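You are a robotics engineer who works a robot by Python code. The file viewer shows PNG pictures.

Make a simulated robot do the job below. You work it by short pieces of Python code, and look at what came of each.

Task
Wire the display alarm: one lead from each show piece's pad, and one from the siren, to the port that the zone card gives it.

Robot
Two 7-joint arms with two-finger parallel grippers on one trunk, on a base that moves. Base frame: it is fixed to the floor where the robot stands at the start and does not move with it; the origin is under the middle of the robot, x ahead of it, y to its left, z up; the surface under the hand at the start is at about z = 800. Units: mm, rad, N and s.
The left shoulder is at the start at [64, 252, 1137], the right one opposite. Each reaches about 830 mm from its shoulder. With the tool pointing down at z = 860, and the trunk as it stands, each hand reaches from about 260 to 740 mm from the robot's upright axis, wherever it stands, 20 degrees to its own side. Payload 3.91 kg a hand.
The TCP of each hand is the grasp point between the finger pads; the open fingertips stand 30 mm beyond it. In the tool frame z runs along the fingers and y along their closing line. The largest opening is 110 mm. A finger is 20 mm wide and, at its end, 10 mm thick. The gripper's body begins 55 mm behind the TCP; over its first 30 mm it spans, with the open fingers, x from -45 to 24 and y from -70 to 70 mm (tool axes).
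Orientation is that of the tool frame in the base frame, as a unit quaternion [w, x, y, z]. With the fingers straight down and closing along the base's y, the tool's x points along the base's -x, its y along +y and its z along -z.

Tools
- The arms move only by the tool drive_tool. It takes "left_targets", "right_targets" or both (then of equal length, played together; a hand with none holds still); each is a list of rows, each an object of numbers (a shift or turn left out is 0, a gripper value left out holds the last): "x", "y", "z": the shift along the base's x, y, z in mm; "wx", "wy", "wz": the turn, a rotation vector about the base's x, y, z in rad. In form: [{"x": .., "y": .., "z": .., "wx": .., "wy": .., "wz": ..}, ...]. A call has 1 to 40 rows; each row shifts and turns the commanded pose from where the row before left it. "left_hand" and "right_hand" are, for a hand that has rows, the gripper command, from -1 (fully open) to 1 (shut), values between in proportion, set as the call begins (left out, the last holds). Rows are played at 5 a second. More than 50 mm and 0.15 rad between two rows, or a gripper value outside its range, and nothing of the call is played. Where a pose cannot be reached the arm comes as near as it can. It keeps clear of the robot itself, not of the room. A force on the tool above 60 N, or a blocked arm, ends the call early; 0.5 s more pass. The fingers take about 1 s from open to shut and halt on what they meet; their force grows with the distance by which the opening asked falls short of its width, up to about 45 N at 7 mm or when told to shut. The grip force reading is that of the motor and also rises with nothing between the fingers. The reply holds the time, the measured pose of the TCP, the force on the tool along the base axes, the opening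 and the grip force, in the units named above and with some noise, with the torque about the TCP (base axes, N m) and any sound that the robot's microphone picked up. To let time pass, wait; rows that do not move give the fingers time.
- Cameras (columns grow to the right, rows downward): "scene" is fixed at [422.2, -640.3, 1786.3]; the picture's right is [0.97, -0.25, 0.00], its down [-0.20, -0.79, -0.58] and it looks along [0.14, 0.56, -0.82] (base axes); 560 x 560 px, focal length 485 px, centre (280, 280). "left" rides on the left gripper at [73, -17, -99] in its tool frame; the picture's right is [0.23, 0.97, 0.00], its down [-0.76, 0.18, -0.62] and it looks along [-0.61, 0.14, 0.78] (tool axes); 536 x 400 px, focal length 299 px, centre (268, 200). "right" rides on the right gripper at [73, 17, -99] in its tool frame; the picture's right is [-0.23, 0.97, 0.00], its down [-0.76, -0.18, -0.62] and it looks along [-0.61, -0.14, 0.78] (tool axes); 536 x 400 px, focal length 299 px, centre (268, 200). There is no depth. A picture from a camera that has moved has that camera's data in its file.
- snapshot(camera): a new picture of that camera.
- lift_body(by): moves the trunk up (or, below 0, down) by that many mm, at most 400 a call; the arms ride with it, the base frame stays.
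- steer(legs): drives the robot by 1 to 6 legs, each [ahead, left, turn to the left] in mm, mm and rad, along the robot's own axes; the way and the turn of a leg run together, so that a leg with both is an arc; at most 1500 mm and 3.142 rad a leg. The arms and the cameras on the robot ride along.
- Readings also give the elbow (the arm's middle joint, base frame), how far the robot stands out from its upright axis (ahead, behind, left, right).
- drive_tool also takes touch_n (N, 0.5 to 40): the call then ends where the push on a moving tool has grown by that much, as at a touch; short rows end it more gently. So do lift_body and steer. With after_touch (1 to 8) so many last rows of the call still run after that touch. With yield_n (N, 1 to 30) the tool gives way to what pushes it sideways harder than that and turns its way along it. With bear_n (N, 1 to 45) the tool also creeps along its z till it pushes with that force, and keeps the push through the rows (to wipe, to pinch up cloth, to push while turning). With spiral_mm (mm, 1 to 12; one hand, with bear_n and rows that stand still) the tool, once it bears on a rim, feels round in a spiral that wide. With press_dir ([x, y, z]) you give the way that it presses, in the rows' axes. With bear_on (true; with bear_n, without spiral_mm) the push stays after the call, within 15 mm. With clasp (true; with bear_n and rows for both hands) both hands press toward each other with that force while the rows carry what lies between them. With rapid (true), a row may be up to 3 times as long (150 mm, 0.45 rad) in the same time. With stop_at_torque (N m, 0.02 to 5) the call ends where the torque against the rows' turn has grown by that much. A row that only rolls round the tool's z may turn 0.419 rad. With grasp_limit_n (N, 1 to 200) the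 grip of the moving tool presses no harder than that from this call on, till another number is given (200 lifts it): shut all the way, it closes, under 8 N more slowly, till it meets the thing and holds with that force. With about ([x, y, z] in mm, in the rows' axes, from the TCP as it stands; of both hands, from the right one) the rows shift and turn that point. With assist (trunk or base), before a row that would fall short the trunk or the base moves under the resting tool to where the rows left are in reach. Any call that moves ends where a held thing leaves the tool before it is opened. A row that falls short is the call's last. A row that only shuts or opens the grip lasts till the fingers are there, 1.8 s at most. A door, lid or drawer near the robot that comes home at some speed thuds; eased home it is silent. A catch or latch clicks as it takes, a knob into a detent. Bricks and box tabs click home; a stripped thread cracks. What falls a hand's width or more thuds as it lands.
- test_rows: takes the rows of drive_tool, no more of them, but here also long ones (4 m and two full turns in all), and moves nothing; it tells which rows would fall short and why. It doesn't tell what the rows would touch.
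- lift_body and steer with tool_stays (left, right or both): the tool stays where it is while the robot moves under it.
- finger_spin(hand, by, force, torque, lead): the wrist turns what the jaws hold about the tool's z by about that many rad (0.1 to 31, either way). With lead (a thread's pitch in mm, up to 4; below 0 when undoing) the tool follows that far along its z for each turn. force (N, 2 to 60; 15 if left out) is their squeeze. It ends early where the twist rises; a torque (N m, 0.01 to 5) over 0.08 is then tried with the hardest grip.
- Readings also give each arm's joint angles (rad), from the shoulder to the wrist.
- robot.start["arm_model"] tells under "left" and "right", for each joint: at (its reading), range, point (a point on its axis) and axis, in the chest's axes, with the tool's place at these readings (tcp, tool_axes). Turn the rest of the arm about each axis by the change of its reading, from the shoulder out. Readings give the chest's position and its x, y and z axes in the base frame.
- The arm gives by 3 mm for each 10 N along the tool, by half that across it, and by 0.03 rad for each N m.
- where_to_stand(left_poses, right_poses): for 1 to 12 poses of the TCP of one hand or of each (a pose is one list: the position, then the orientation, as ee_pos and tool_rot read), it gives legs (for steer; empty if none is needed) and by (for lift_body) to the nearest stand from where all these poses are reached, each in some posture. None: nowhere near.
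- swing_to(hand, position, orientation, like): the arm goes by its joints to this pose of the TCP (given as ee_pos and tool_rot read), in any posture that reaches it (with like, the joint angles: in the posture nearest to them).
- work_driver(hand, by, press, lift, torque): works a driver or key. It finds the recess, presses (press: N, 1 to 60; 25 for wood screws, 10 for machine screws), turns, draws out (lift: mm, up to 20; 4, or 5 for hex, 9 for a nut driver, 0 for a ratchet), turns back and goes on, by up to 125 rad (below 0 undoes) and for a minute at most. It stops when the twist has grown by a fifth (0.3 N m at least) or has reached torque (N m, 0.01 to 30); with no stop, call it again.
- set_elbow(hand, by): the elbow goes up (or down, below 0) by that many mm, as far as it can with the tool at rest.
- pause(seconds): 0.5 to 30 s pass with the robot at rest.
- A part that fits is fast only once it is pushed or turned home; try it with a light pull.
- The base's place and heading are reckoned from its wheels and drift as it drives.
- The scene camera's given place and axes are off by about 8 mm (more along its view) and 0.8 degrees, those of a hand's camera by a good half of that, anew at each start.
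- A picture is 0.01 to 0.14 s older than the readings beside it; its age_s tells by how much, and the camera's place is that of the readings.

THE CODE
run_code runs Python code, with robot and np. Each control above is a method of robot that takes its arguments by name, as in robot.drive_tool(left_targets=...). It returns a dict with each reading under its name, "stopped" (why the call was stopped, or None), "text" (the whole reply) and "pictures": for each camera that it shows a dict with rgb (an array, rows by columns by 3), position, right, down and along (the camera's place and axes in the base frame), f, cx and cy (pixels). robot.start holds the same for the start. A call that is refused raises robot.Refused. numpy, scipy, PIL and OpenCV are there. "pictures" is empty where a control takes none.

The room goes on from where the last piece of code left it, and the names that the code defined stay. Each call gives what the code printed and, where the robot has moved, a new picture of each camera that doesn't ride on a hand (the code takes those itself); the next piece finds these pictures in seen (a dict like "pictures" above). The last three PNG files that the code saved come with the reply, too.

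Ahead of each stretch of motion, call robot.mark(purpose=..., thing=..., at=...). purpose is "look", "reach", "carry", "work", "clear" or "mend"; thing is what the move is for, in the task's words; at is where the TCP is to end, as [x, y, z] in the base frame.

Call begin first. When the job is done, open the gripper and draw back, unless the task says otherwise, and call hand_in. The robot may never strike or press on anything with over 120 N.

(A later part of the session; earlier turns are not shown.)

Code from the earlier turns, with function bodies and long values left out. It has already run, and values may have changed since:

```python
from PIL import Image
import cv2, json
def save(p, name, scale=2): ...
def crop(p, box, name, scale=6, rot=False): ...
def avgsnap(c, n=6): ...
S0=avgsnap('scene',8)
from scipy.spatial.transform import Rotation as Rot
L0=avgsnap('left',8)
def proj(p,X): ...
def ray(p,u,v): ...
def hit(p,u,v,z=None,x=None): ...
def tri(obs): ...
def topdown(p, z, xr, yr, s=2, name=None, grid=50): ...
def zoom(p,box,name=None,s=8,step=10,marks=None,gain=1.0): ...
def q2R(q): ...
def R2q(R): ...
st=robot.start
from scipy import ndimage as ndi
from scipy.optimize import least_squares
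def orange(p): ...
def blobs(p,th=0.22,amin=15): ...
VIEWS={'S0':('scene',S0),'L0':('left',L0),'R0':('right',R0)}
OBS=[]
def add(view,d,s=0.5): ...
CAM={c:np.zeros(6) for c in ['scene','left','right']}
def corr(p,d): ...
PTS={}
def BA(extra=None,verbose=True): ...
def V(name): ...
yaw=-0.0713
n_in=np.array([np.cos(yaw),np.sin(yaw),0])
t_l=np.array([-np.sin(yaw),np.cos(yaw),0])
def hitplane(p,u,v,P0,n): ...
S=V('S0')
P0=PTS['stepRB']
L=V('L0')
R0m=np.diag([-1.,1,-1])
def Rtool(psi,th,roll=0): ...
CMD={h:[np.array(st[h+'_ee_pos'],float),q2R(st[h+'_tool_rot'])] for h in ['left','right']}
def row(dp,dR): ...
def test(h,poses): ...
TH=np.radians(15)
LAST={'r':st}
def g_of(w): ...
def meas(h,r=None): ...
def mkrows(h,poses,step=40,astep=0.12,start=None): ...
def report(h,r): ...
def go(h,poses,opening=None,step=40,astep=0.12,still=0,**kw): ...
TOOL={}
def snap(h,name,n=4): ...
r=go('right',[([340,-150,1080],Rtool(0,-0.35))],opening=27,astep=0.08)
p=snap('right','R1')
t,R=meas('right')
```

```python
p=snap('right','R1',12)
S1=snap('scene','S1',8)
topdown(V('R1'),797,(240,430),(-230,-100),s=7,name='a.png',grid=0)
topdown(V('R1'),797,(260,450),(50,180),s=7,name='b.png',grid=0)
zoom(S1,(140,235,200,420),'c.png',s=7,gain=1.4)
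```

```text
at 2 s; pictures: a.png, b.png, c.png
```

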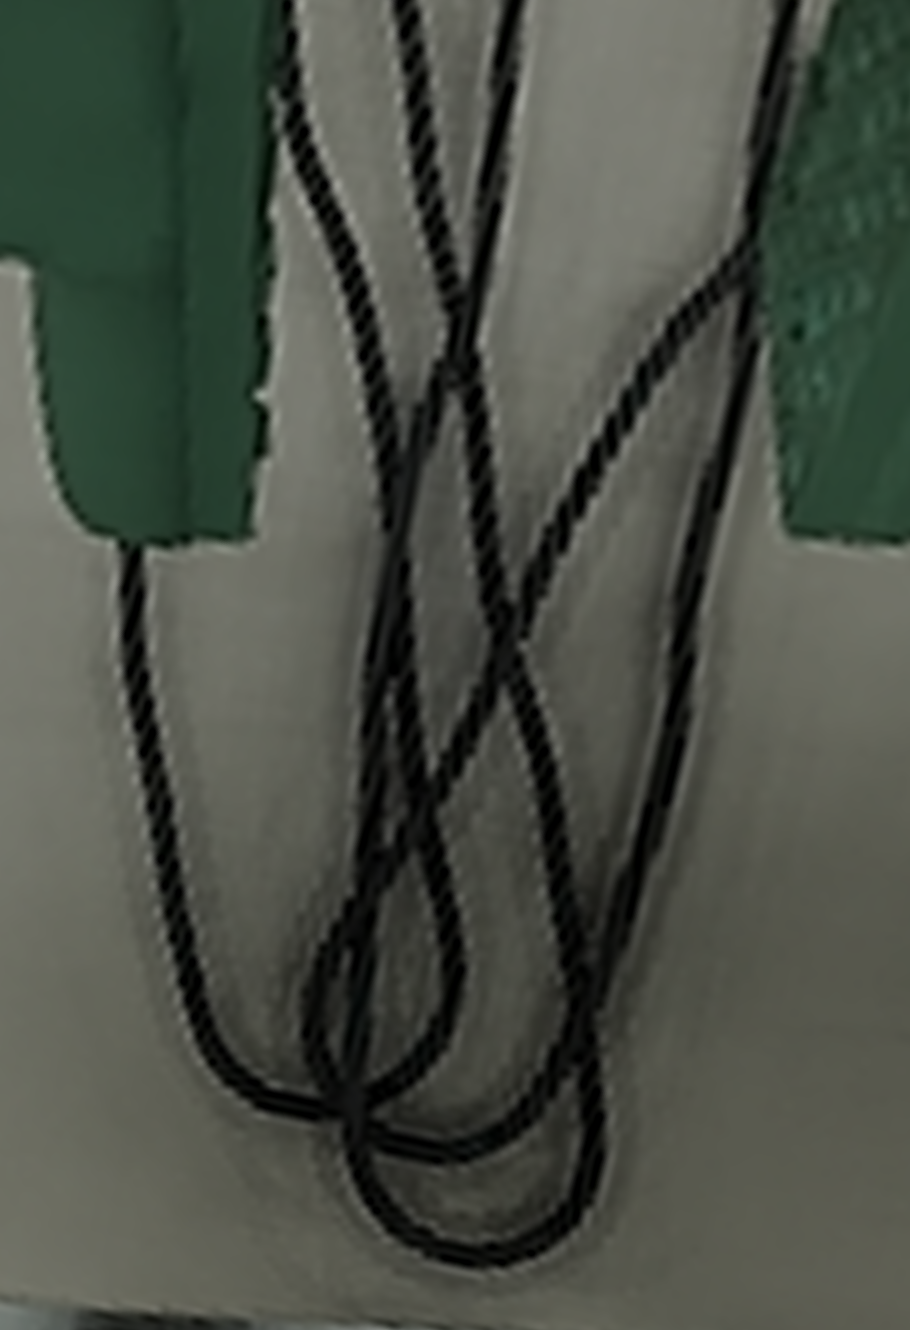

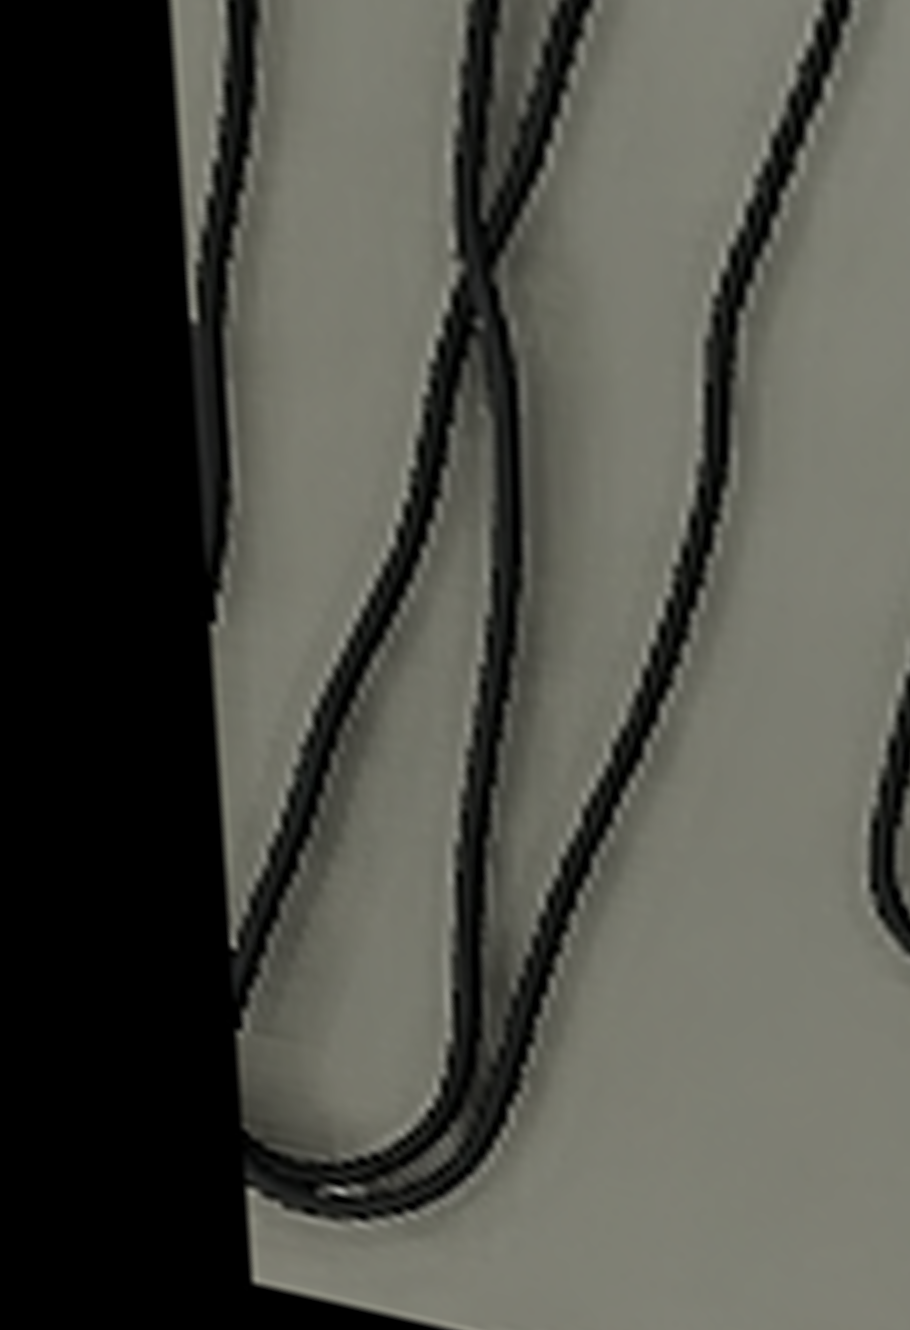

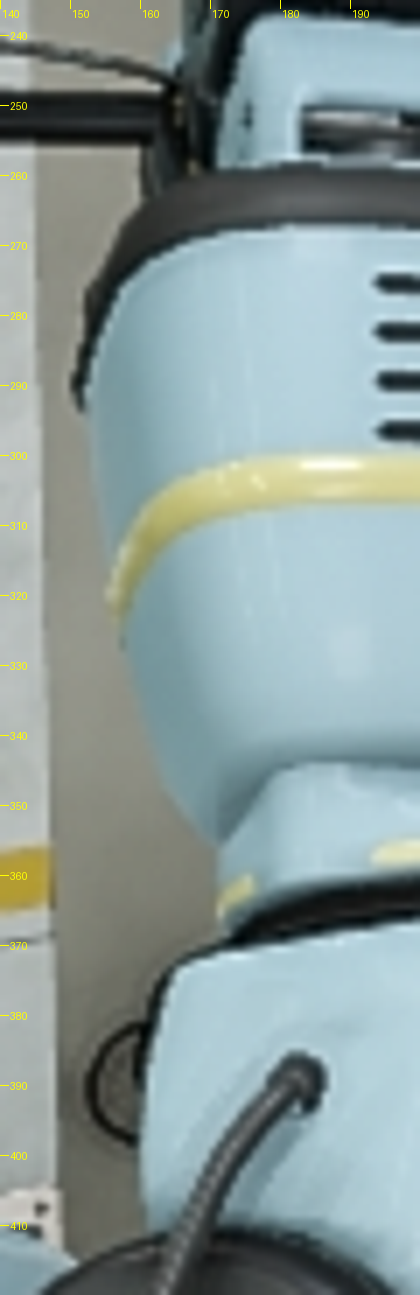

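```python
print(test('left',[([470,50,930],Rtool(-.2,TH)),([512,40,825],Rtool(-.3,TH)),([610,27,852],Rtool(yaw,TH)),([525,70,825],Rtool(-.3,TH)),([660,23,932],Rtool(yaw,TH)),([548,-49,825],Rtool(-.25,TH)),([604,-69,852],Rtool(yaw,TH)),([560,-16,825],Rtool(-.25,TH)),([665,93,932],Rtool(yaw,TH)),([606,-37,852],Rtool(yaw,TH)),([535,138,825],Rtool(0,TH)),([645,-116,932],Rtool(yaw,TH))]))
p=VIEWS['R1'][1]
t,R=meas('right')
m=proj(p,[t+R@np.array([x,y,30]) for x in(-10,10) for y in (-13.65,13.65)]); print(m)
zoom(p,(205,115,345,255),'a.png',s=8,marks=m,gain=1.6)
```

```text
left hand would fall short: row 12 (row 12: the arm would meet the robot's body; short by 23.0 mm and 0.0 rad; no clear posture reaches the last pose from here; it does with the base 100.0 mm ahead and 0.0 to the left; it does with the tool turned by [-0.035, -0.524, 0.0] rad about the base axes; with assist the robot looks for a place from which the rows are in reach)
[[246.074748   177.70297336]
 [297.90717312 167.63393036]
 [234.81447695 144.02017053]
 [290.830949   132.15301064]]
at 2 s; pictures: scene, a.png
```

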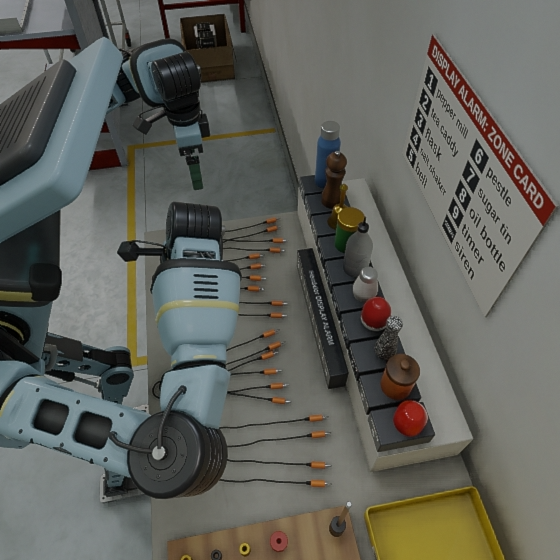

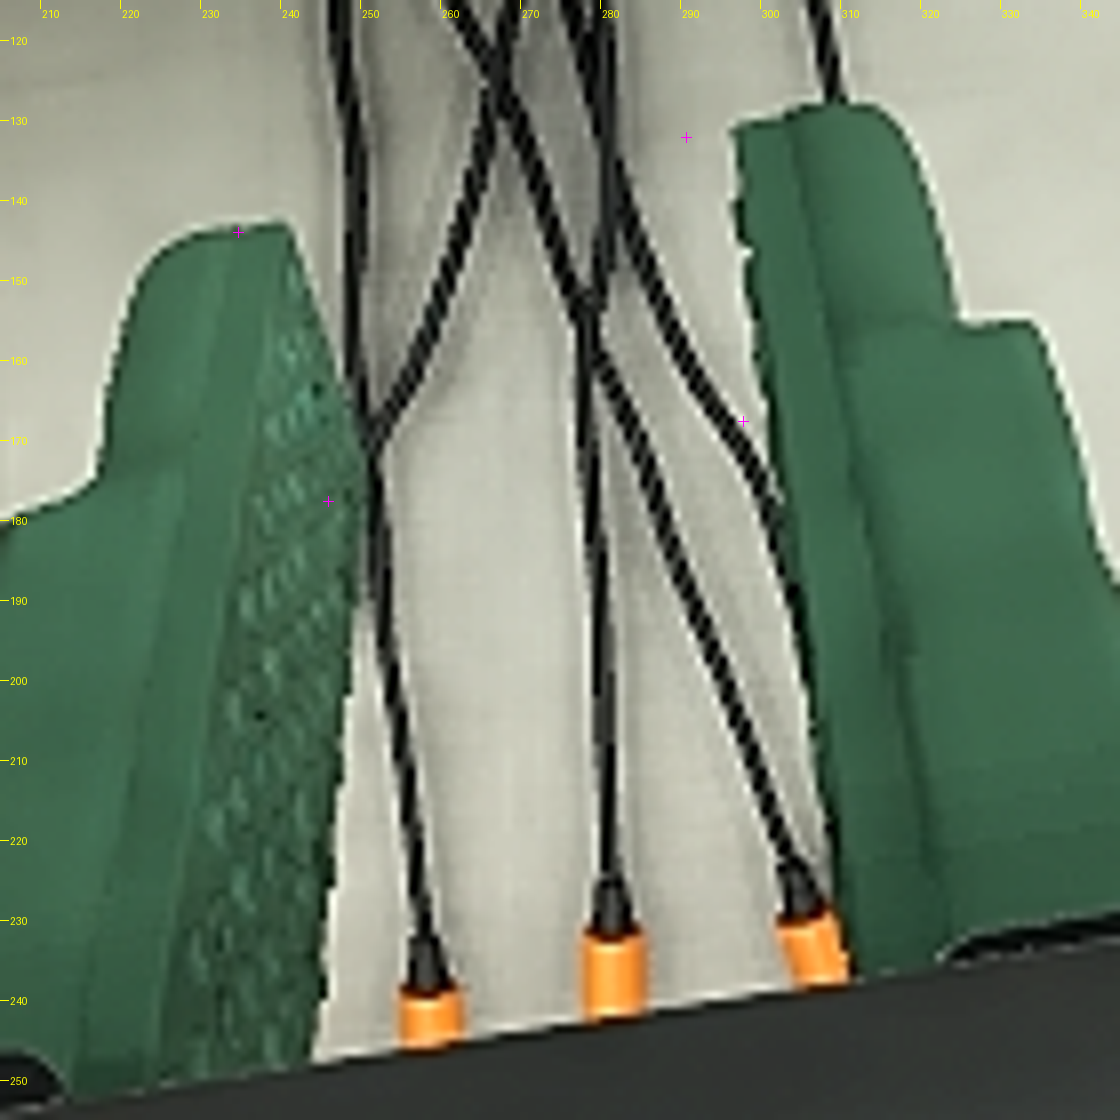

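```python
robot.mark(purpose='reach',thing='lead for the oil bottle (port 8)',at=[500,-185,825])
r=go('right',[([440,-170,1055],Rtool(-0.05,0.3))],astep=0.12)
p=snap('right','R2',8)
t,R=meas('right'); print(R.T@(p['position']-t), R.T@p['right'], R.T@p['down'], R.T@p['along'])
Image.fromarray(p['rgb']).resize((1608,1200),Image.BICUBIC).rotate(180).save('a.png')
```

```text
t=3.1 right pos [ 442.6 -170.  1054.3] err [ 2.6  0.  -0.7] [-0.006 -0.001 -0.004] F [0.7, -0.8, 0.0] M [-0.01, 0.0, 0.02] open 27.3 gf 0.0 stopped: None
[ 73.79773557  16.07386321 -97.51171799] [-2.23588906e-01  9.74718624e-01 -9.30156329e-04] [-0.76311502 -0.17568925 -0.62189547] [-0.60637489 -0.13835285  0.78303452]
at 3 s; pictures: scene, a.png
```

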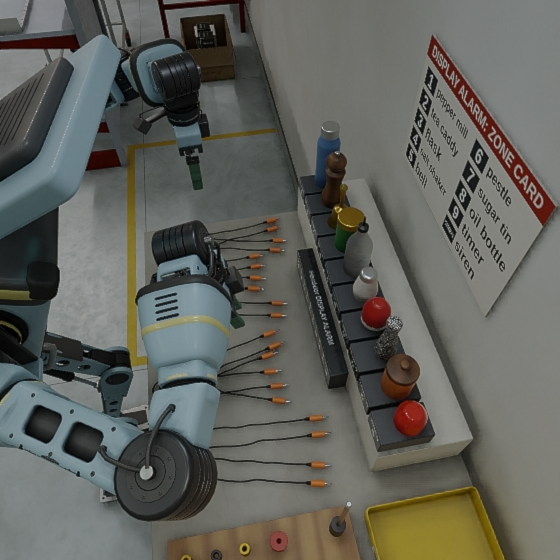

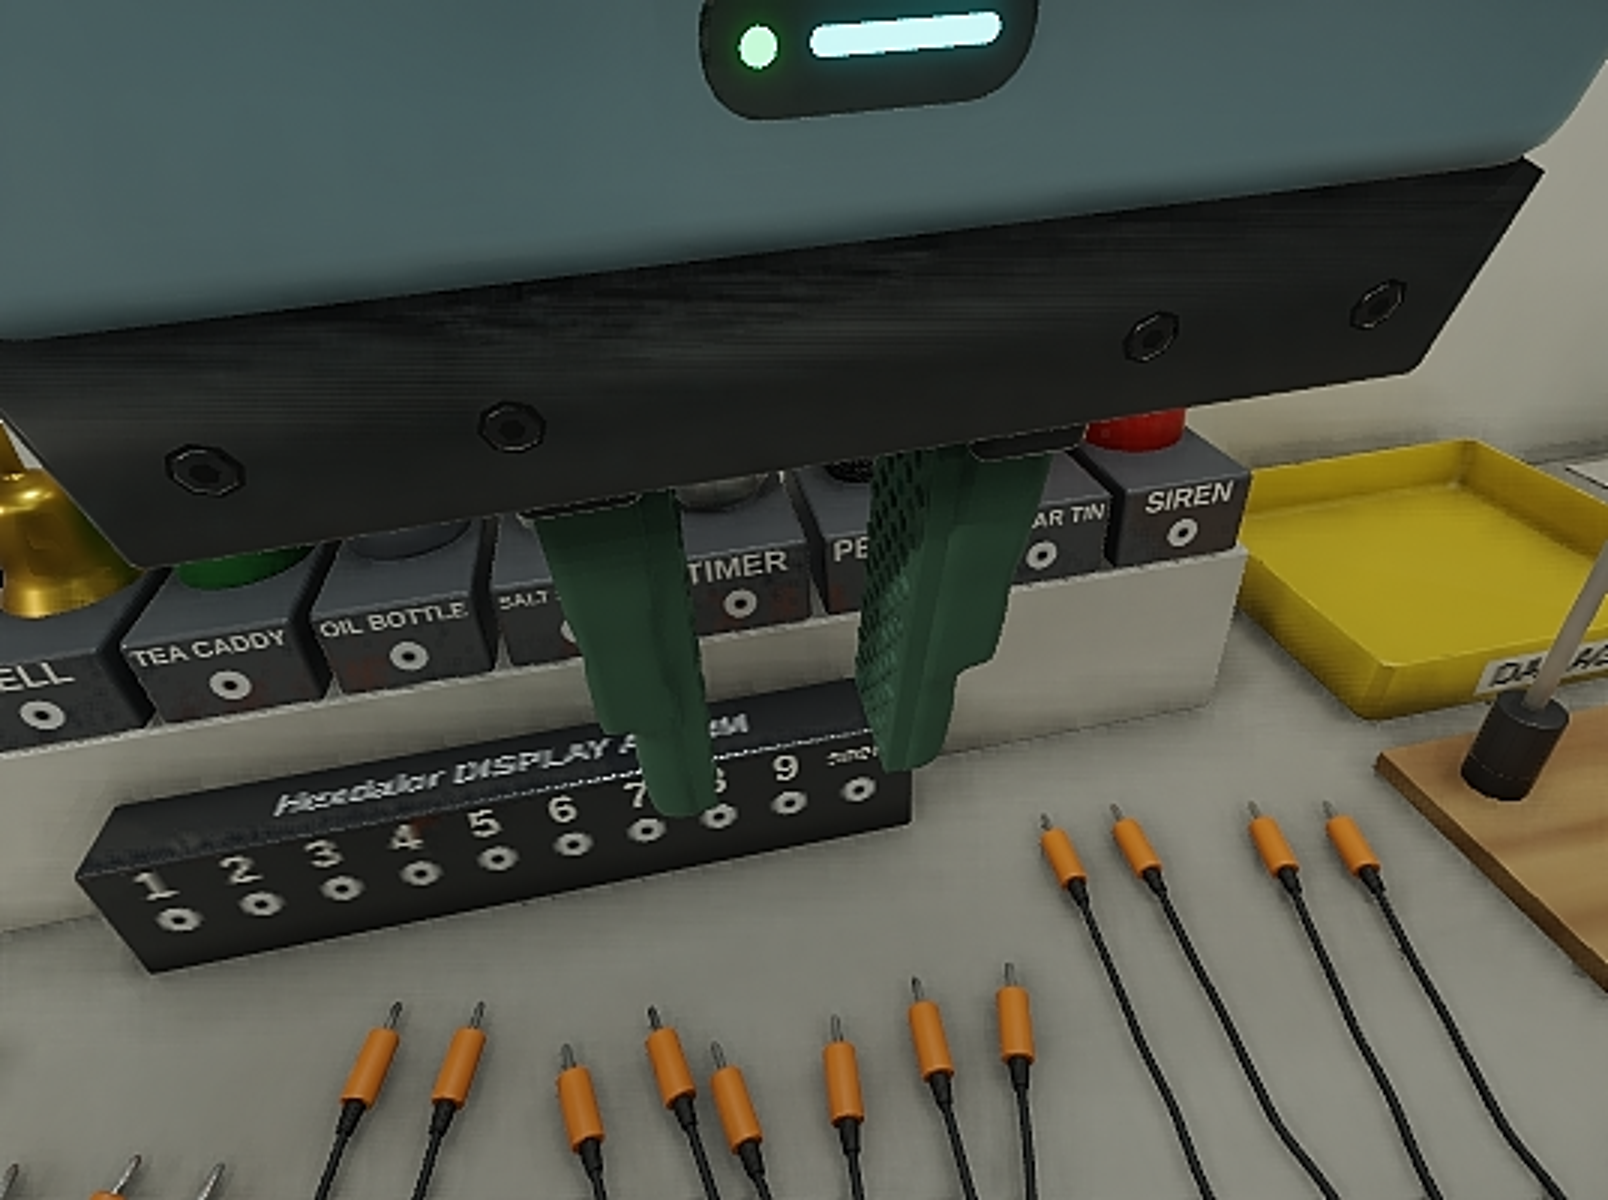

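```python
p=robot.snapshot(camera='right')['pictures']['right']; print(VIEWS['R2'][1]['position'],p['position'],p['along'])
r=robot.pause(seconds=0.5); LAST['r']=r; report('right',r); print(r['right_tool_rot'])
p=snap('right','R2',8); print(p['position'],p['along'])
t,R=meas('right'); print(R.T@(p['position']-t), R.T@p['right'], R.T@p['down'], R.T@p['along'])
def ringc(p,u,v,rad=7):
    # centre of a bright ring with dark hole on a dark face
    g=p['rgb'].astype(float).mean(2)
    for it in range(3):
        u0,v0=int(u-rad-1),int(v-rad-1); n=int(2*rad+3)
        w=g[v0:v0+n,u0:u0+n]; k=6
        W=cv2.resize(w,None,fx=k,fy=k,interpolation=cv2.INTER_CUBIC)
        vs,us=np.mgrid[0:n*k,0:n*k]; us=u0+(us+.5)/k; vs=v0+(vs+.5)/k
        ins=(us-u)**2+(vs-v)**2<rad**2
        lo,hi=np.percentile(W[ins],10),np.percentile(W[ins],92)
        m=(W>(lo+hi)/2)&ins
        lab,nn=ndi.label(m); i=np.argmax(ndi.sum(m,lab,range(1,nn+1)))+1
        m=ndi.binary_fill_holes(lab==i)
        u,v=us[m].mean(),vs[m].mean()
    return round(u,2),round(v,2)
def unrot(x,y,s=3): return 536-x/s,400-y/s
d={}
for k,xy in dict(B1=(179,918),B2=(261,902),B3=(342,887),B4=(420,872),B5=(497,857),B6=(572,843),B7=(646,829),B9=(789,802),B10=(857,789)).items():
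    d[k]=ringc(p,*unrot(*xy),rad=8.5)
for k,xy in dict(D3=(42,714),D4=(230,685),D5=(408,656),D7=(739,603),D9=(1041,554),D10=(1181,532)).items():
    d[k]=ringc(p,*unrot(*xy),rad=8.5 if k in('D3','D4','D5') else 6.5)
print(d); dR2=d
bs=[(b,hit(V('R2'),b[0],b[1],z=800.5)) for b in blobs(p)]
bs.sort(key=lambda b:-b[1][1])
for b,X in bs:
    if 480<X[0]<650: print(np.round(b,1),np.round(X,0))
zoom(p,(240,70,536,220),'a.png',s=5,marks=list(d.values()))
```

```text
[ 344.2 -148.2 1125.4] [ 344.2 -148.2 1125.4] [ 0.8028 -0.185  -0.5668]
t=3.7 right pos [ 442.3 -170.  1054.5] err [ 2.3  0.  -0.5] [-0.005  0.001  0.001] F [0.1, -0.8, 1.4] M [0.0, 0.01, 0.0] open 27.3 gf 0.0 stopped: None
[0.149, 0.024, 0.988, -0.006]
[ 344.  -148.2 1125.7] [ 0.8025 -0.1849 -0.5674]
[ 73.80786691  16.59542403 -97.38870922] [-2.27447815e-01  9.73800073e-01  8.54072898e-04] [-0.76150337 -0.17729015 -0.62335886] [-0.60695747 -0.14246775  0.78194795]
{'B1': (np.float64(476.07), np.float64(93.55)), 'B2': (np.float64(448.64), np.float64(98.81)), 'B3': (np.float64(421.76), np.float64(103.97)), 'B4': (np.float64(395.51), np.float64(109.03)), 'B5': (np.float64(369.81), np.float64(113.95)), 'B6': (np.float64(344.7), np.float64(118.74)), 'B7': (np.float64(320.31), np.float64(123.46)), 'B9': (np.float64(272.8), np.float64(132.55)), 'B10': (np.float64(249.63), np.float64(137.01)), 'D3': (np.float64(521.56), np.float64(161.61)), 'D4': (np.float64(458.98), np.float64(171.65)), 'D5': (np.float64(399.53), np.float64(181.28)), 'D7': (np.float64(289.13), np.float64(198.94)), 'D9': (np.float64(188.81), np.float64(215.07)), 'D10': (np.float64(141.96), np.float64(222.55))}
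[499.9   1.4  30. ] [545.  66. 800.]
[411.9  44.3 287. ] [566. -18. 800.]
[382.6  44.5 282. ] [556. -50. 800.]
[342.6  31.2 294. ] [528. -94. 800.]
[312.7  45.1 263. ] [ 533. -127.  800.]
[290.9  31.1 304. ] [ 511. -148.  800.]
[255.   39.7 271. ] [ 509. -187.  800.]
[226.1  53.3 265. ] [ 514. -223.  800.]
[197.7  58.7 257. ] [ 510. -256.  800.]
[182.  114.6 174. ] [ 576. -311.  800.]
[157.7 117.7 175. ] [ 571. -345.  800.]
[112.2 118.3 183. ] [ 553. -402.  800.]
[ 85.7 118.4 195. ] [ 543. -435.  800.]
[ 36.4 108.4 634. ] [ 511. -481.  800.]
[ 6.6 94.1 88. ] [ 484. -495.  800.]
[ 35.1 118.9  49. ] [ 523. -497.  800.]
[ 56.8 144.4 299. ] [ 569. -508.  800.]
[  8.5 123.4 116. ] [ 519. -535.  800.]
[ 22.5 145.1  41. ] [ 555. -554.  800.]
[  8.5 151.7 260. ] [ 559. -584.  800.]
at 4 s; pictures: scene, a.png
```

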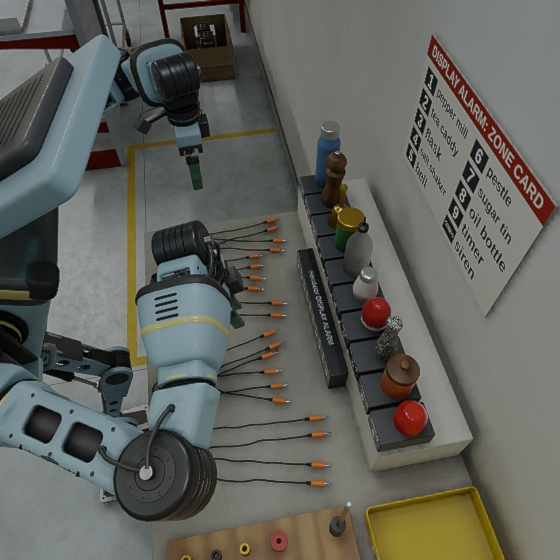

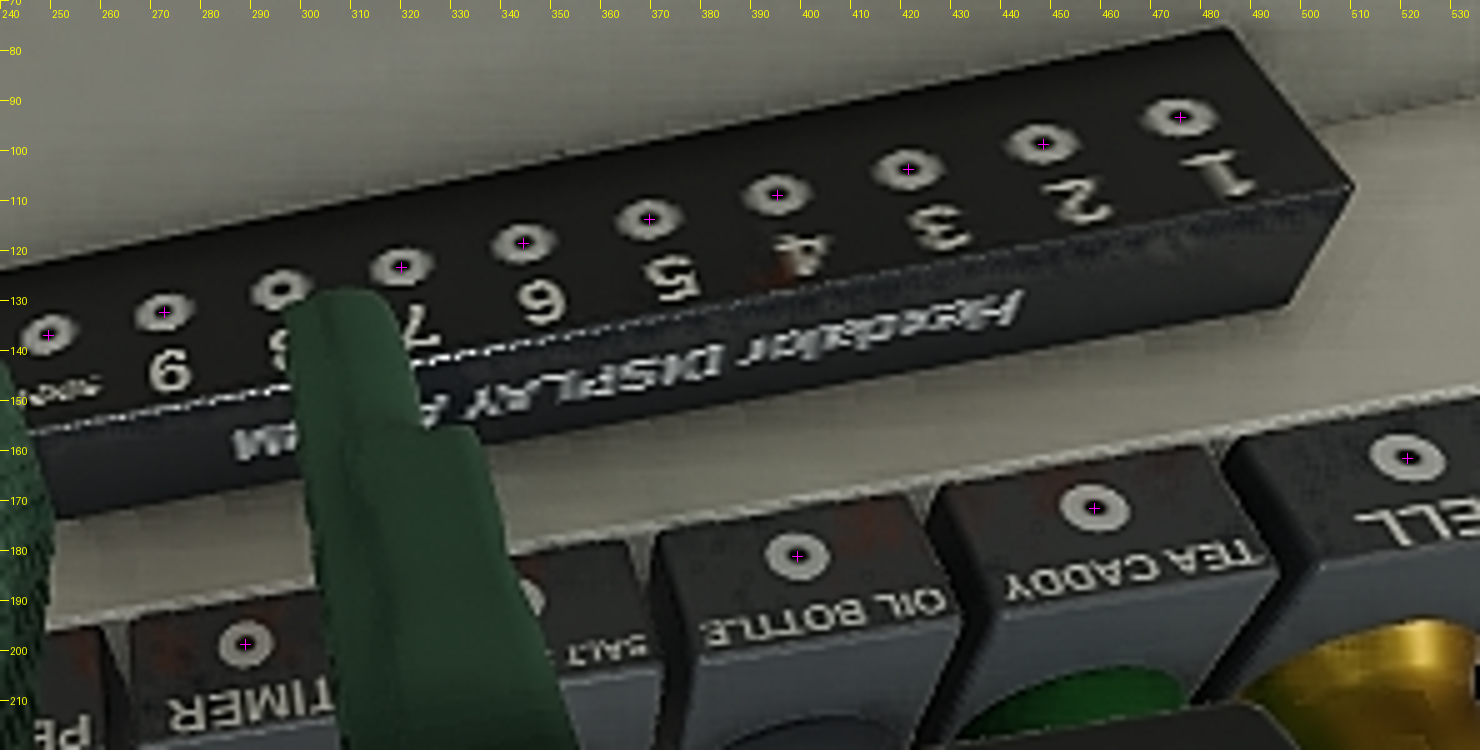

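```python
add('R2',dR2,0.2)
add('R2',dict(P9=(411.9,44.3),P10=(382.6,44.5),P11=(342.6,31.2),P12=(312.7,45.1),P13=(290.9,31.1),P14=(255,39.7),P15=(226.1,53.3),P16=(197.7,58.7),P17=(182,114.6),P18=(157.7,117.7),P19=(112.2,118.3),P20=(85.7,118.4)),0.6)
add('R2',dict(boxLT=(511,107.3),boxLTb=(497.5,131)),1.0)
add('L0',dict(D5=(34.3,217.2)),0.4)
b=[b for b in blobs(VIEWS['R1'][1]) if b[0]>500]; print(b)
add('R1',dict(P5=b[0][:2]),0.6)
GEO=dict(B=np.array([634.8,-4.8,826.3,-0.0713,32.1]),D=np.array([683.,93,906,-0.0713,70]))
def sock(name,G=None):
    g=(G or GEO)[name[0]]; i=int(name[1:])-3
    return g[:3]-i*g[4]*np.array([-np.sin(g[3]),np.cos(g[3]),0])
DV={}
def BA(verbose=True,sv=(0.4,0.0012)):
    names=sorted({o[1] for o in OBS if o[1][0] not in 'BD'})
    for n in names:
        if n not in PTS:
            o=[o for o in OBS if o[1]==n][0]; PTS[n]=hit(VIEWS[o[0]][1],o[2],o[3],z=810)
    cams=list(CAM); vs=sorted({o[0] for o in OBS if o[0][0]!='S'})
    x0=np.concatenate([CAM[c] for c in cams]+[GEO['B'],GEO['D']]+[PTS[n] for n in names]+[DV.get(v,np.zeros(6)) for v in vs]+[[800.5]])
    o1=28+3*len(names)
    def unpack(x):
        C={c:x[6*i:6*i+6] for i,c in enumerate(cams)}
        G=dict(B=x[18:23],D=x[23:28])
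        P={n:x[28+3*i:31+3*i] for i,n in enumerate(names)}
        D={v:x[o1+6*i:o1+6*i+6] for i,v in enumerate(vs)}
        return C,G,P,D,x[-1]
    byv={}
    for o in OBS: byv.setdefault(o[0],[]).append(o)
    def f(x):
        C,G,P,D,zp=unpack(x); r=[]
        for v,os in byv.items():
            c,p=VIEWS[v]; q=corr(p,C[c]+D.get(v,0))
            X=np.array([sock(o[1],G) if o[1][0] in 'BD' else P[o[1]] for o in os])
            r.append((proj(q,X)-np.array([o[2:4] for o in os]))/np.array([o[4] for o in os])[:,None])
        r.append(C['scene']/[6,6,10,.008,.008,.008])
        for h in ['left','right']: r.append(C[h]/[3,3,4,.005,.005,.005])
        for v in vs: r.append(D[v]/([sv[0]]*3+[sv[1]]*3))
        r.append([(P[n][2]-zp)/0.3 for n in names if n[0]=='P'])
        r.append([(zp-806.5)/5,(G['B'][3]-G['D'][3])/0.003])
        r.append([(P[n][2]-zp+6.5)/1 for n in names if n in('boxRB','stepRB','stepLB')])
        return np.concatenate([np.ravel(a) for a in r])
    s=least_squares(f,x0,x_scale='jac')
    C,G,P,D,zp=unpack(s.x); CAM.update(C); PTS.update(P); GEO.update(G); DV.update(D); GEO['zp']=zp
    if verbose:
        sd=np.sqrt(np.diag(np.linalg.inv(s.jac.T@s.jac)))
        print('cost',round(s.cost,1),'n',len(s.fun),'zp',round(zp,2),round(sd[-1],2))
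        for i,c in enumerate(C): print(c,np.round(C[c][:3],1),np.round(C[c][3:],4),np.round(sd[6*i:6*i+6],4))
        print('B',np.round(G['B'],4),np.round(sd[18:23],3)); print('D',np.round(G['D'],4),np.round(sd[23:28],3))
        for v in vs[-6:]: print(v,np.round(D[v][:3],2),np.round(D[v][3:],4))
    return s
np.set_printoptions(suppress=True,linewidth=160)
s=BA()
for n in sorted(PTS,key=lambda n:(n[0],-PTS[n][1])):
    if n[0]=='P': print(n,np.round(PTS[n],1))
topdown(V('R2'),GEO['zp'],(470,600),(-290,-60),s=7,name='a.png',grid=10)
```

```text
[(np.float64(518.7233009708738), np.float64(227.37864077669903), 206)]
cost 19.2 n 261 zp 803.13 2.86
scene [-4.2  0.2  3.9] [ 0.0067 -0.0044  0.0039] [4.7156 4.5325 4.9559 0.0037 0.0041 0.0039]
left [-1.5 -1.5 -3.8] [ 0.0031 -0.0034  0.0005] [2.478  2.2325 2.0316 0.0042 0.004  0.0029]
right [ 1.5  2.3 -7.5] [-0.0043 -0.0034 -0.0047] [2.3042 1.9837 1.7443 0.0036 0.0022 0.002 ]
B [630.8789  -6.1346 829.0167  -0.0686  32.0828] [2.426 2.367 2.815 0.003 0.185]
D [677.258   83.5539 913.0974  -0.0681  69.1426] [2.542 2.52  2.499 0.003 0.419]
L0 [-0.03 -0.03 -0.04] [ 0.0002 -0.0002  0.    ]
R0 [-0.11 -0.14 -0.07] [ 0.0004 -0.0002 -0.0011]
R1 [-0.02  0.24 -0.01] [-0.0009 -0.      0.0008]
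R2 [ 0.15 -0.06  0.01] [0.0003 0.     0.0001]
P1 [613.1 246.6 803.1]
P2 [607.2 216.7 803.1]
P3 [613.4 172.4 803.2]
P4 [598.3 143.1 803.1]
P5 [541.1 137.1 803.1]
P6 [537.5 104.2 803.1]
P7 [529.   68.7 803.1]
P8 [517.1  38.5 803.2]
P9 [562.8 -17.6 803.1]
P10 [552.9 -50.3 803.1]
P11 [523.9 -93.5 803.1]
P12 [ 529.6 -127.   803.1]
P13 [ 507.5 -147.2  803.1]
P14 [ 504.7 -186.7  803.2]
P15 [ 510.1 -222.6  803.1]
P16 [ 506.4 -255.7  803.1]
P17 [ 571.3 -311.2  803.1]
P18 [ 566.5 -344.9  803.1]
P19 [ 548.4 -401.8  803.1]
P20 [ 538.1 -434.4  803.1]
at 4 s; pictures: a.png
```

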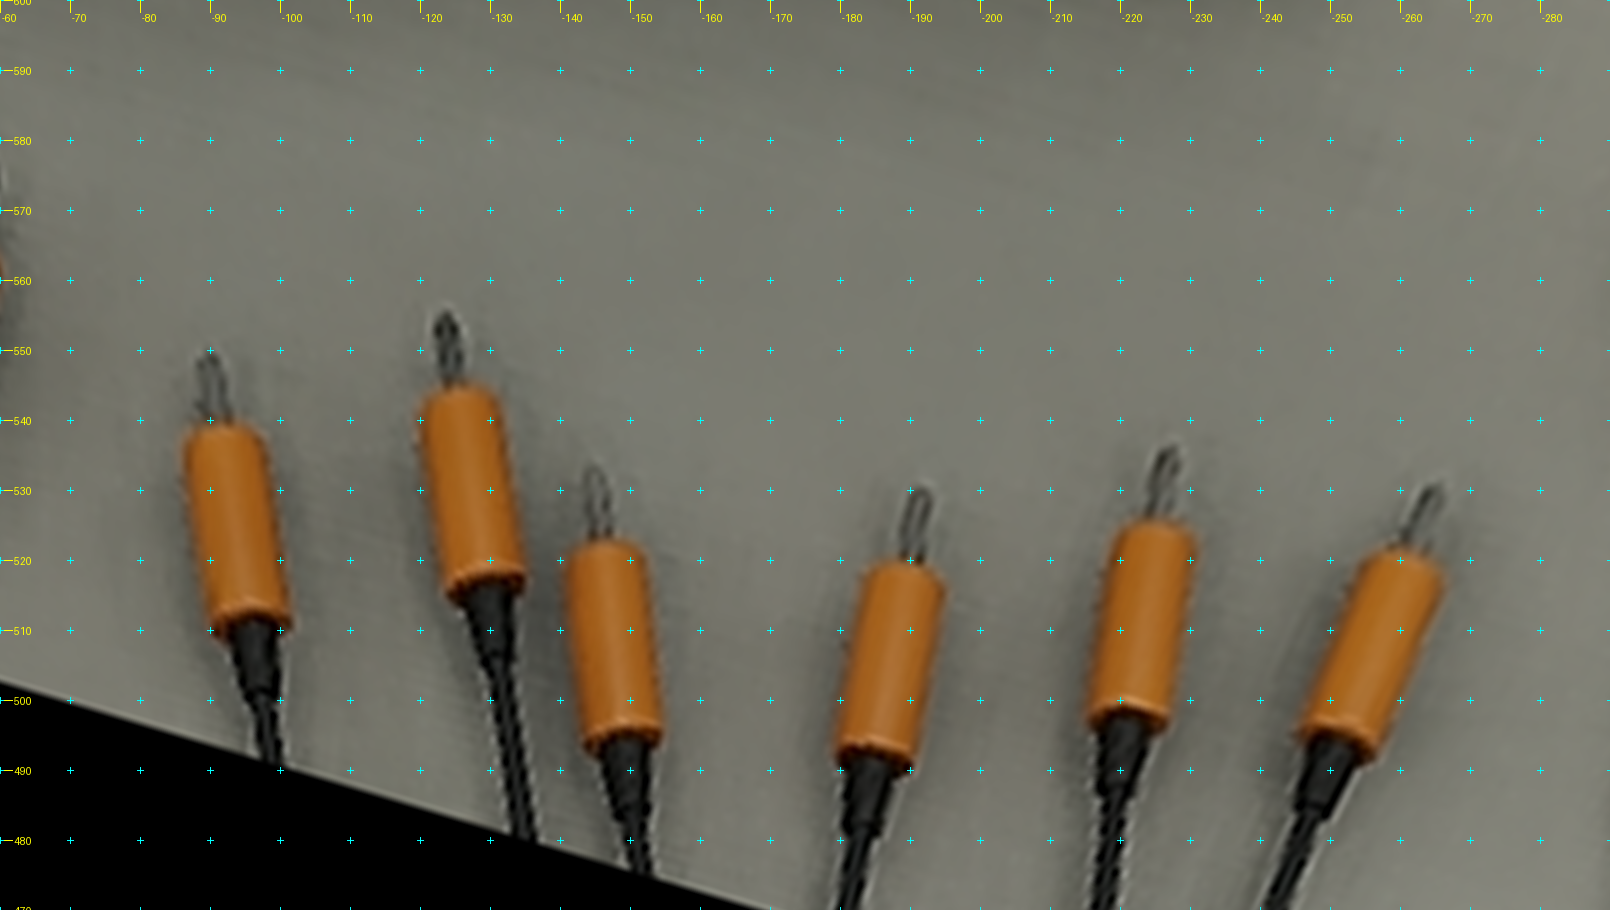

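```python
def H0(h):
    s=1 if h=='right' else -1
    a=np.array([-0.6065,-s*0.1412,0.7824]); a/=np.linalg.norm(a)
    r=np.array([s*a[1]*s,-a[0],0.]); r=np.array([a[1],-a[0],0.]); r/=np.linalg.norm(r)
    d=np.cross(a,r)
    return dict(position=np.array([73.,s*17,-99]),right=r,down=d,along=a,f=299.,cx=268.,cy=200.)
print(H0('right'),H0('left'))
def toolpose(h,p):
    H=H0(h); Rc=np.stack([p['right'],p['down'],p['along']],1); U,_,Vt=np.linalg.svd(Rc); Rc=U@Vt
    Rh=np.stack([H['right'],H['down'],H['along']],1); R=Rc@Rh.T
    return p['position']-R@H['position'],R
for v in ['L0','R0','R1','R2']: print(v,np.round(toolpose(*VIEWS[v])[0],1))
FING=[('left',110.2,1,-1,168.8,122.5),('left',110.2,-1,-1,168.5,157.5),('left',110.2,1,1,384.5,168.2),('left',110.2,-1,1,370,196),
('right',109.8,1,-1,165.5,158),('right',109.8,-1,-1,181,187),('right',109.8,1,1,383,112.5),('right',109.8,-1,1,382.3,149.5),
('right',27.3,1,-1,240.8,142.8),('right',27.3,1,1,296.3,131.2),('right',27.3,-1,-1,251.5,174.5)]
FG=np.array([30.,10.,0.,1.0,1.0,0.0]) # tip z, half width, opening offset, opening scale, f scale, k1
def BA(verbose=True,sv=(0.3,0.001),fsig=(1.0,1.0,1.0,0.03,0.02,0.02)):
    global FG
    names=sorted({o[1] for o in OBS if o[1][0] not in 'BD'})
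    for n in names:
        if n not in PTS:
            o=[o for o in OBS if o[1]==n][0]; PTS[n]=hit(VIEWS[o[0]][1],o[2],o[3],z=810)
    cams=list(CAM); vs=sorted({o[0] for o in OBS if o[0][0]!='S'})
    x0=np.concatenate([CAM[c] for c in cams]+[GEO['B'],GEO['D']]+[PTS[n] for n in names]+[DV.get(v,np.zeros(6)) for v in vs]+[FG,[GEO['zp']]])
    o1=28+3*len(names)
    def unpack(x):
        C={c:x[6*i:6*i+6] for i,c in enumerate(cams)}
        G=dict(B=x[18:23],D=x[23:28])
        P={n:x[28+3*i:31+3*i] for i,n in enumerate(names)}
        D={v:x[o1+6*i:o1+6*i+6] for i,v in enumerate(vs)}
        return C,G,P,D,x[-7:-1],x[-1]
    byv={}
    for o in OBS: byv.setdefault(o[0],[]).append(o)
    def pj(q,X,F,hand):
        uv=proj(q,X)
        if hand:
            e=(uv-[268,200])/299; uv=[268,200]+299*F[4]*e*(1+F[5]*(e**2).sum(-1,keepdims=True))
        return uv
    def f(x):
        C,G,P,D,F,zp=unpack(x); r=[]
        for v,os in byv.items():
            c,p=VIEWS[v]; q=corr(p,C[c]+D.get(v,0))
            X=np.array([sock(o[1],G) if o[1][0] in 'BD' else P[o[1]] for o in os])
            r.append((pj(q,X,F,c!='scene')-np.array([o[2:4] for o in os]))/np.array([o[4] for o in os])[:,None])
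        Hc={h:corr(H0(h),C[h]) for h in ['left','right']}
        for h,w,sx,sy,u,v in FING:
            r.append((pj(Hc[h],np.array([sx*F[1],sy*(w*F[3]+F[2])/2,F[0]]),F,True)-[u,v])/0.6)
        r.append((F-[30,10,0,1,1,0])/fsig)
        r.append(C['scene']/[6,6,10,.008,.008,.008])
        for h in ['left','right']: r.append(C[h]/[3,3,5,.005,.005,.005])
        for v in vs: r.append(D[v]/([sv[0]]*3+[sv[1]]*3))
        r.append([(P[n][2]-zp)/0.3 for n in names if n[0]=='P'])
        r.append([(zp-805.5)/5,(G['B'][3]-G['D'][3])/0.002])
        r.append([(P[n][2]-zp+5.5)/1 for n in names if n in('boxRB','stepRB','stepLB')])
        return np.concatenate([np.ravel(a) for a in r])
    s=least_squares(f,x0,x_scale='jac')
    C,G,P,D,FG,zp=unpack(s.x); CAM.update(C); PTS.update(P); GEO.update(G); DV.update(D); GEO['zp']=zp
    if verbose:
        sd=np.sqrt(np.diag(np.linalg.inv(s.jac.T@s.jac)))
        print('cost',round(s.cost,1),'n',len(s.fun),'zp',round(zp,2),round(sd[-1],2),'F',np.round(FG,3),np.round(sd[-7:-1],3))
        for i,c in enumerate(C): print(c,np.round(C[c][:3],1),np.round(C[c][3:],4),np.round(sd[6*i:6*i+6],4))
        print('B',np.round(G['B'],4),np.round(sd[18:23],3)); print('D',np.round(G['D'],4),np.round(sd[23:28],3))
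        for v in vs[-6:]: print(v,np.round(D[v][:3],2),np.round(D[v][3:],4))
    return s
s=BA(); print(PTS['P14'])
s=BA(fsig=(1,1,1,0.03,1e-5,1e-5)); print(PTS['P14'])
```

```text
{'position': array([ 73.,  17., -99.]), 'right': array([-0.22674732,  0.97395362,  0.        ]), 'down': array([-0.76204819, -0.17741336, -0.62274156]), 'along': array([-0.6065214 , -0.14120498,  0.7824276 ]), 'f': 299.0, 'cx': 268.0, 'cy': 200.0} {'position': array([ 73., -17., -99.]), 'right': array([0.22674732, 0.97395362, 0.        ]), 'down': array([-0.76204819,  0.17741336, -0.62274156]), 'along': array([-0.6065214 ,  0.14120498,  0.7824276 ]), 'f': 299.0, 'cx': 268.0, 'cy': 200.0}
L0 [ 430.1  197.3 1095.5]
R0 [ 318.9 -179.3 1142.5]
R1 [ 341.7 -150.  1078.3]
R2 [ 442.  -170.6 1052.8]
cost 26.7 n 289 zp 802.3 1.86 F [29.659  9.657  0.793  0.991  0.993  0.001] [0.938 0.154 0.438 0.012 0.004 0.003]
scene [-4.6  2.9  0.2] [ 0.0069 -0.0043  0.0041] [4.659  4.3588 3.7981 0.0036 0.004  0.0034]
left [-5.5 -1.7 -4.9] [0.0042 0.002  0.0022] [0.5641 0.7878 2.0488 0.0034 0.0031 0.0018]
right [-1.7  1.7 -5.3] [-0.0044 -0.0036 -0.0045] [0.3283 0.7291 2.0305 0.003  0.0019 0.0014]
B [630.1562  -8.8161 828.3279  -0.0695  32.1343] [1.853 0.691 1.84  0.002 0.134]
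D [676.683   80.8816 912.5729  -0.0692  69.239 ] [1.931 0.947 1.624 0.002 0.295]
L0 [ 0.02 -0.05  0.07] [0.0002 0.0002 0.0002]
R0 [-0.09 -0.11  0.04] [ 0.0005 -0.0003 -0.0009]
R1 [-0.01  0.14 -0.  ] [-0.0006 -0.0001  0.0005]
R2 [ 0.09  0.09 -0.12] [-0.0002  0.0003  0.0004]
[ 503.71254115 -189.69077219  802.35156517]
cost 28.1 n 289 zp 802.54 1.84 F [29.865  9.742  0.823  0.998  1.     0.   ] [0.93  0.143 0.44  0.011 0.    0.   ]
scene [-4.4  2.7  1.4] [ 0.0067 -0.0042  0.0034] [4.6559 4.3528 3.391  0.0036 0.004  0.0033]
left [-5.3 -1.7 -6.8] [0.0042 0.0008 0.0017] [0.5351 0.7901 1.497  0.0034 0.0028 0.0018]
right [-1.8  1.6 -7.3] [-0.0053 -0.0031 -0.0048] [0.2815 0.7268 1.4472 0.0029 0.0016 0.0014]
B [630.2688  -9.0613 828.5467  -0.0684  32.0945] [1.854 0.674 1.82  0.002 0.125]
D [676.4176  80.5753 912.8137  -0.0681  69.1375] [1.927 0.922 1.611 0.002 0.27 ]
L0 [-0.02 -0.06  0.08] [0.0002 0.0001 0.0001]
R0 [-0.1  -0.12 -0.08] [ 0.0005 -0.0001 -0.001 ]
R1 [-0.02  0.15 -0.  ] [-0.0007 -0.0001  0.0006]
R2 [ 0.14  0.05 -0.05] [-0.0001  0.0002  0.0003]
[ 504.0373994  -189.70504451  802.59087398]
at 4 s; pictures: none, as the robot has not moved
```

```python
FS=(1,1,1,0.03,1e-5,1e-5)
yaw=GEO['B'][3]
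# commanded pose, corrected by the camera-derived start pose
CMD['right'][0]=CMD['right'][0]+np.array([1.9,-0.3,-1.2])
CMD['left'][0]=toolpose('left',L0)[0]
DG=2.4
GP=np.array([0,0,30-DG])
def hd(psi): return np.array([np.cos(psi),np.sin(psi),0])
def grasp_pose(c,psi,back=3.0,th=None):
    R=Rtool(psi,TH if th is None else th); g=np.array(c)-back*hd(psi)
    return g-R@GP,R
def Vv(name):
    c,p=VIEWS[name]; return corr(p,CAM[c]+DV.get(name,0))
def now(h,name,n=4):
    p=snap(h,name,n); t,R=toolpose(h,p); TOOL[name]=(t,R)
    print(name,'true tool',np.round(t,1),'minus cmd',np.round(t-CMD[h][0],2),np.round(Rot.from_matrix(R@CMD[h][1].T).as_rotvec(),4))
    return p
def show(p,name='a.png',box=None,s=3,marks=None,gain=1.2):
    box=box or (0,0,536,260)
    zoom(p,box,None,s=s,step=1000,marks=marks,gain=gain).rotate(180).save(name)
tp,R=grasp_pose(PTS['P14'],-0.165)
pre=tp-30*R[:,2]
print(tp,pre)
r=go('right',[(pre+[-4,2,25],R,45),(pre,R,26)])
p=now('right','R3')
show(p,marks=list(proj(V('R3'),[PTS[k] for k in ['P11','P12','P13','P14','P15','P16']]+[sock('B%d'%i) for i in range(4,11)])))
```

```text
[ 494.03175789 -188.03896649  829.25042678] [ 486.37264219 -186.76361755  858.22820157]
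t=5.1 right pos [ 484.5 -186.   858.5] err [-1.9  0.8  0.3] [-0.003  0.002  0.005] F [-0.4, 0.8, 0.0] M [-0.04, 0.0, -0.03] open 27.3 gf 0.1 stopped: None
R3 true tool [ 485.6 -187.5  859. ] minus cmd [-0.74 -0.72  0.79] [-0.004   0.0008  0.002 ]
at 5 s; pictures: scene, a.png
```

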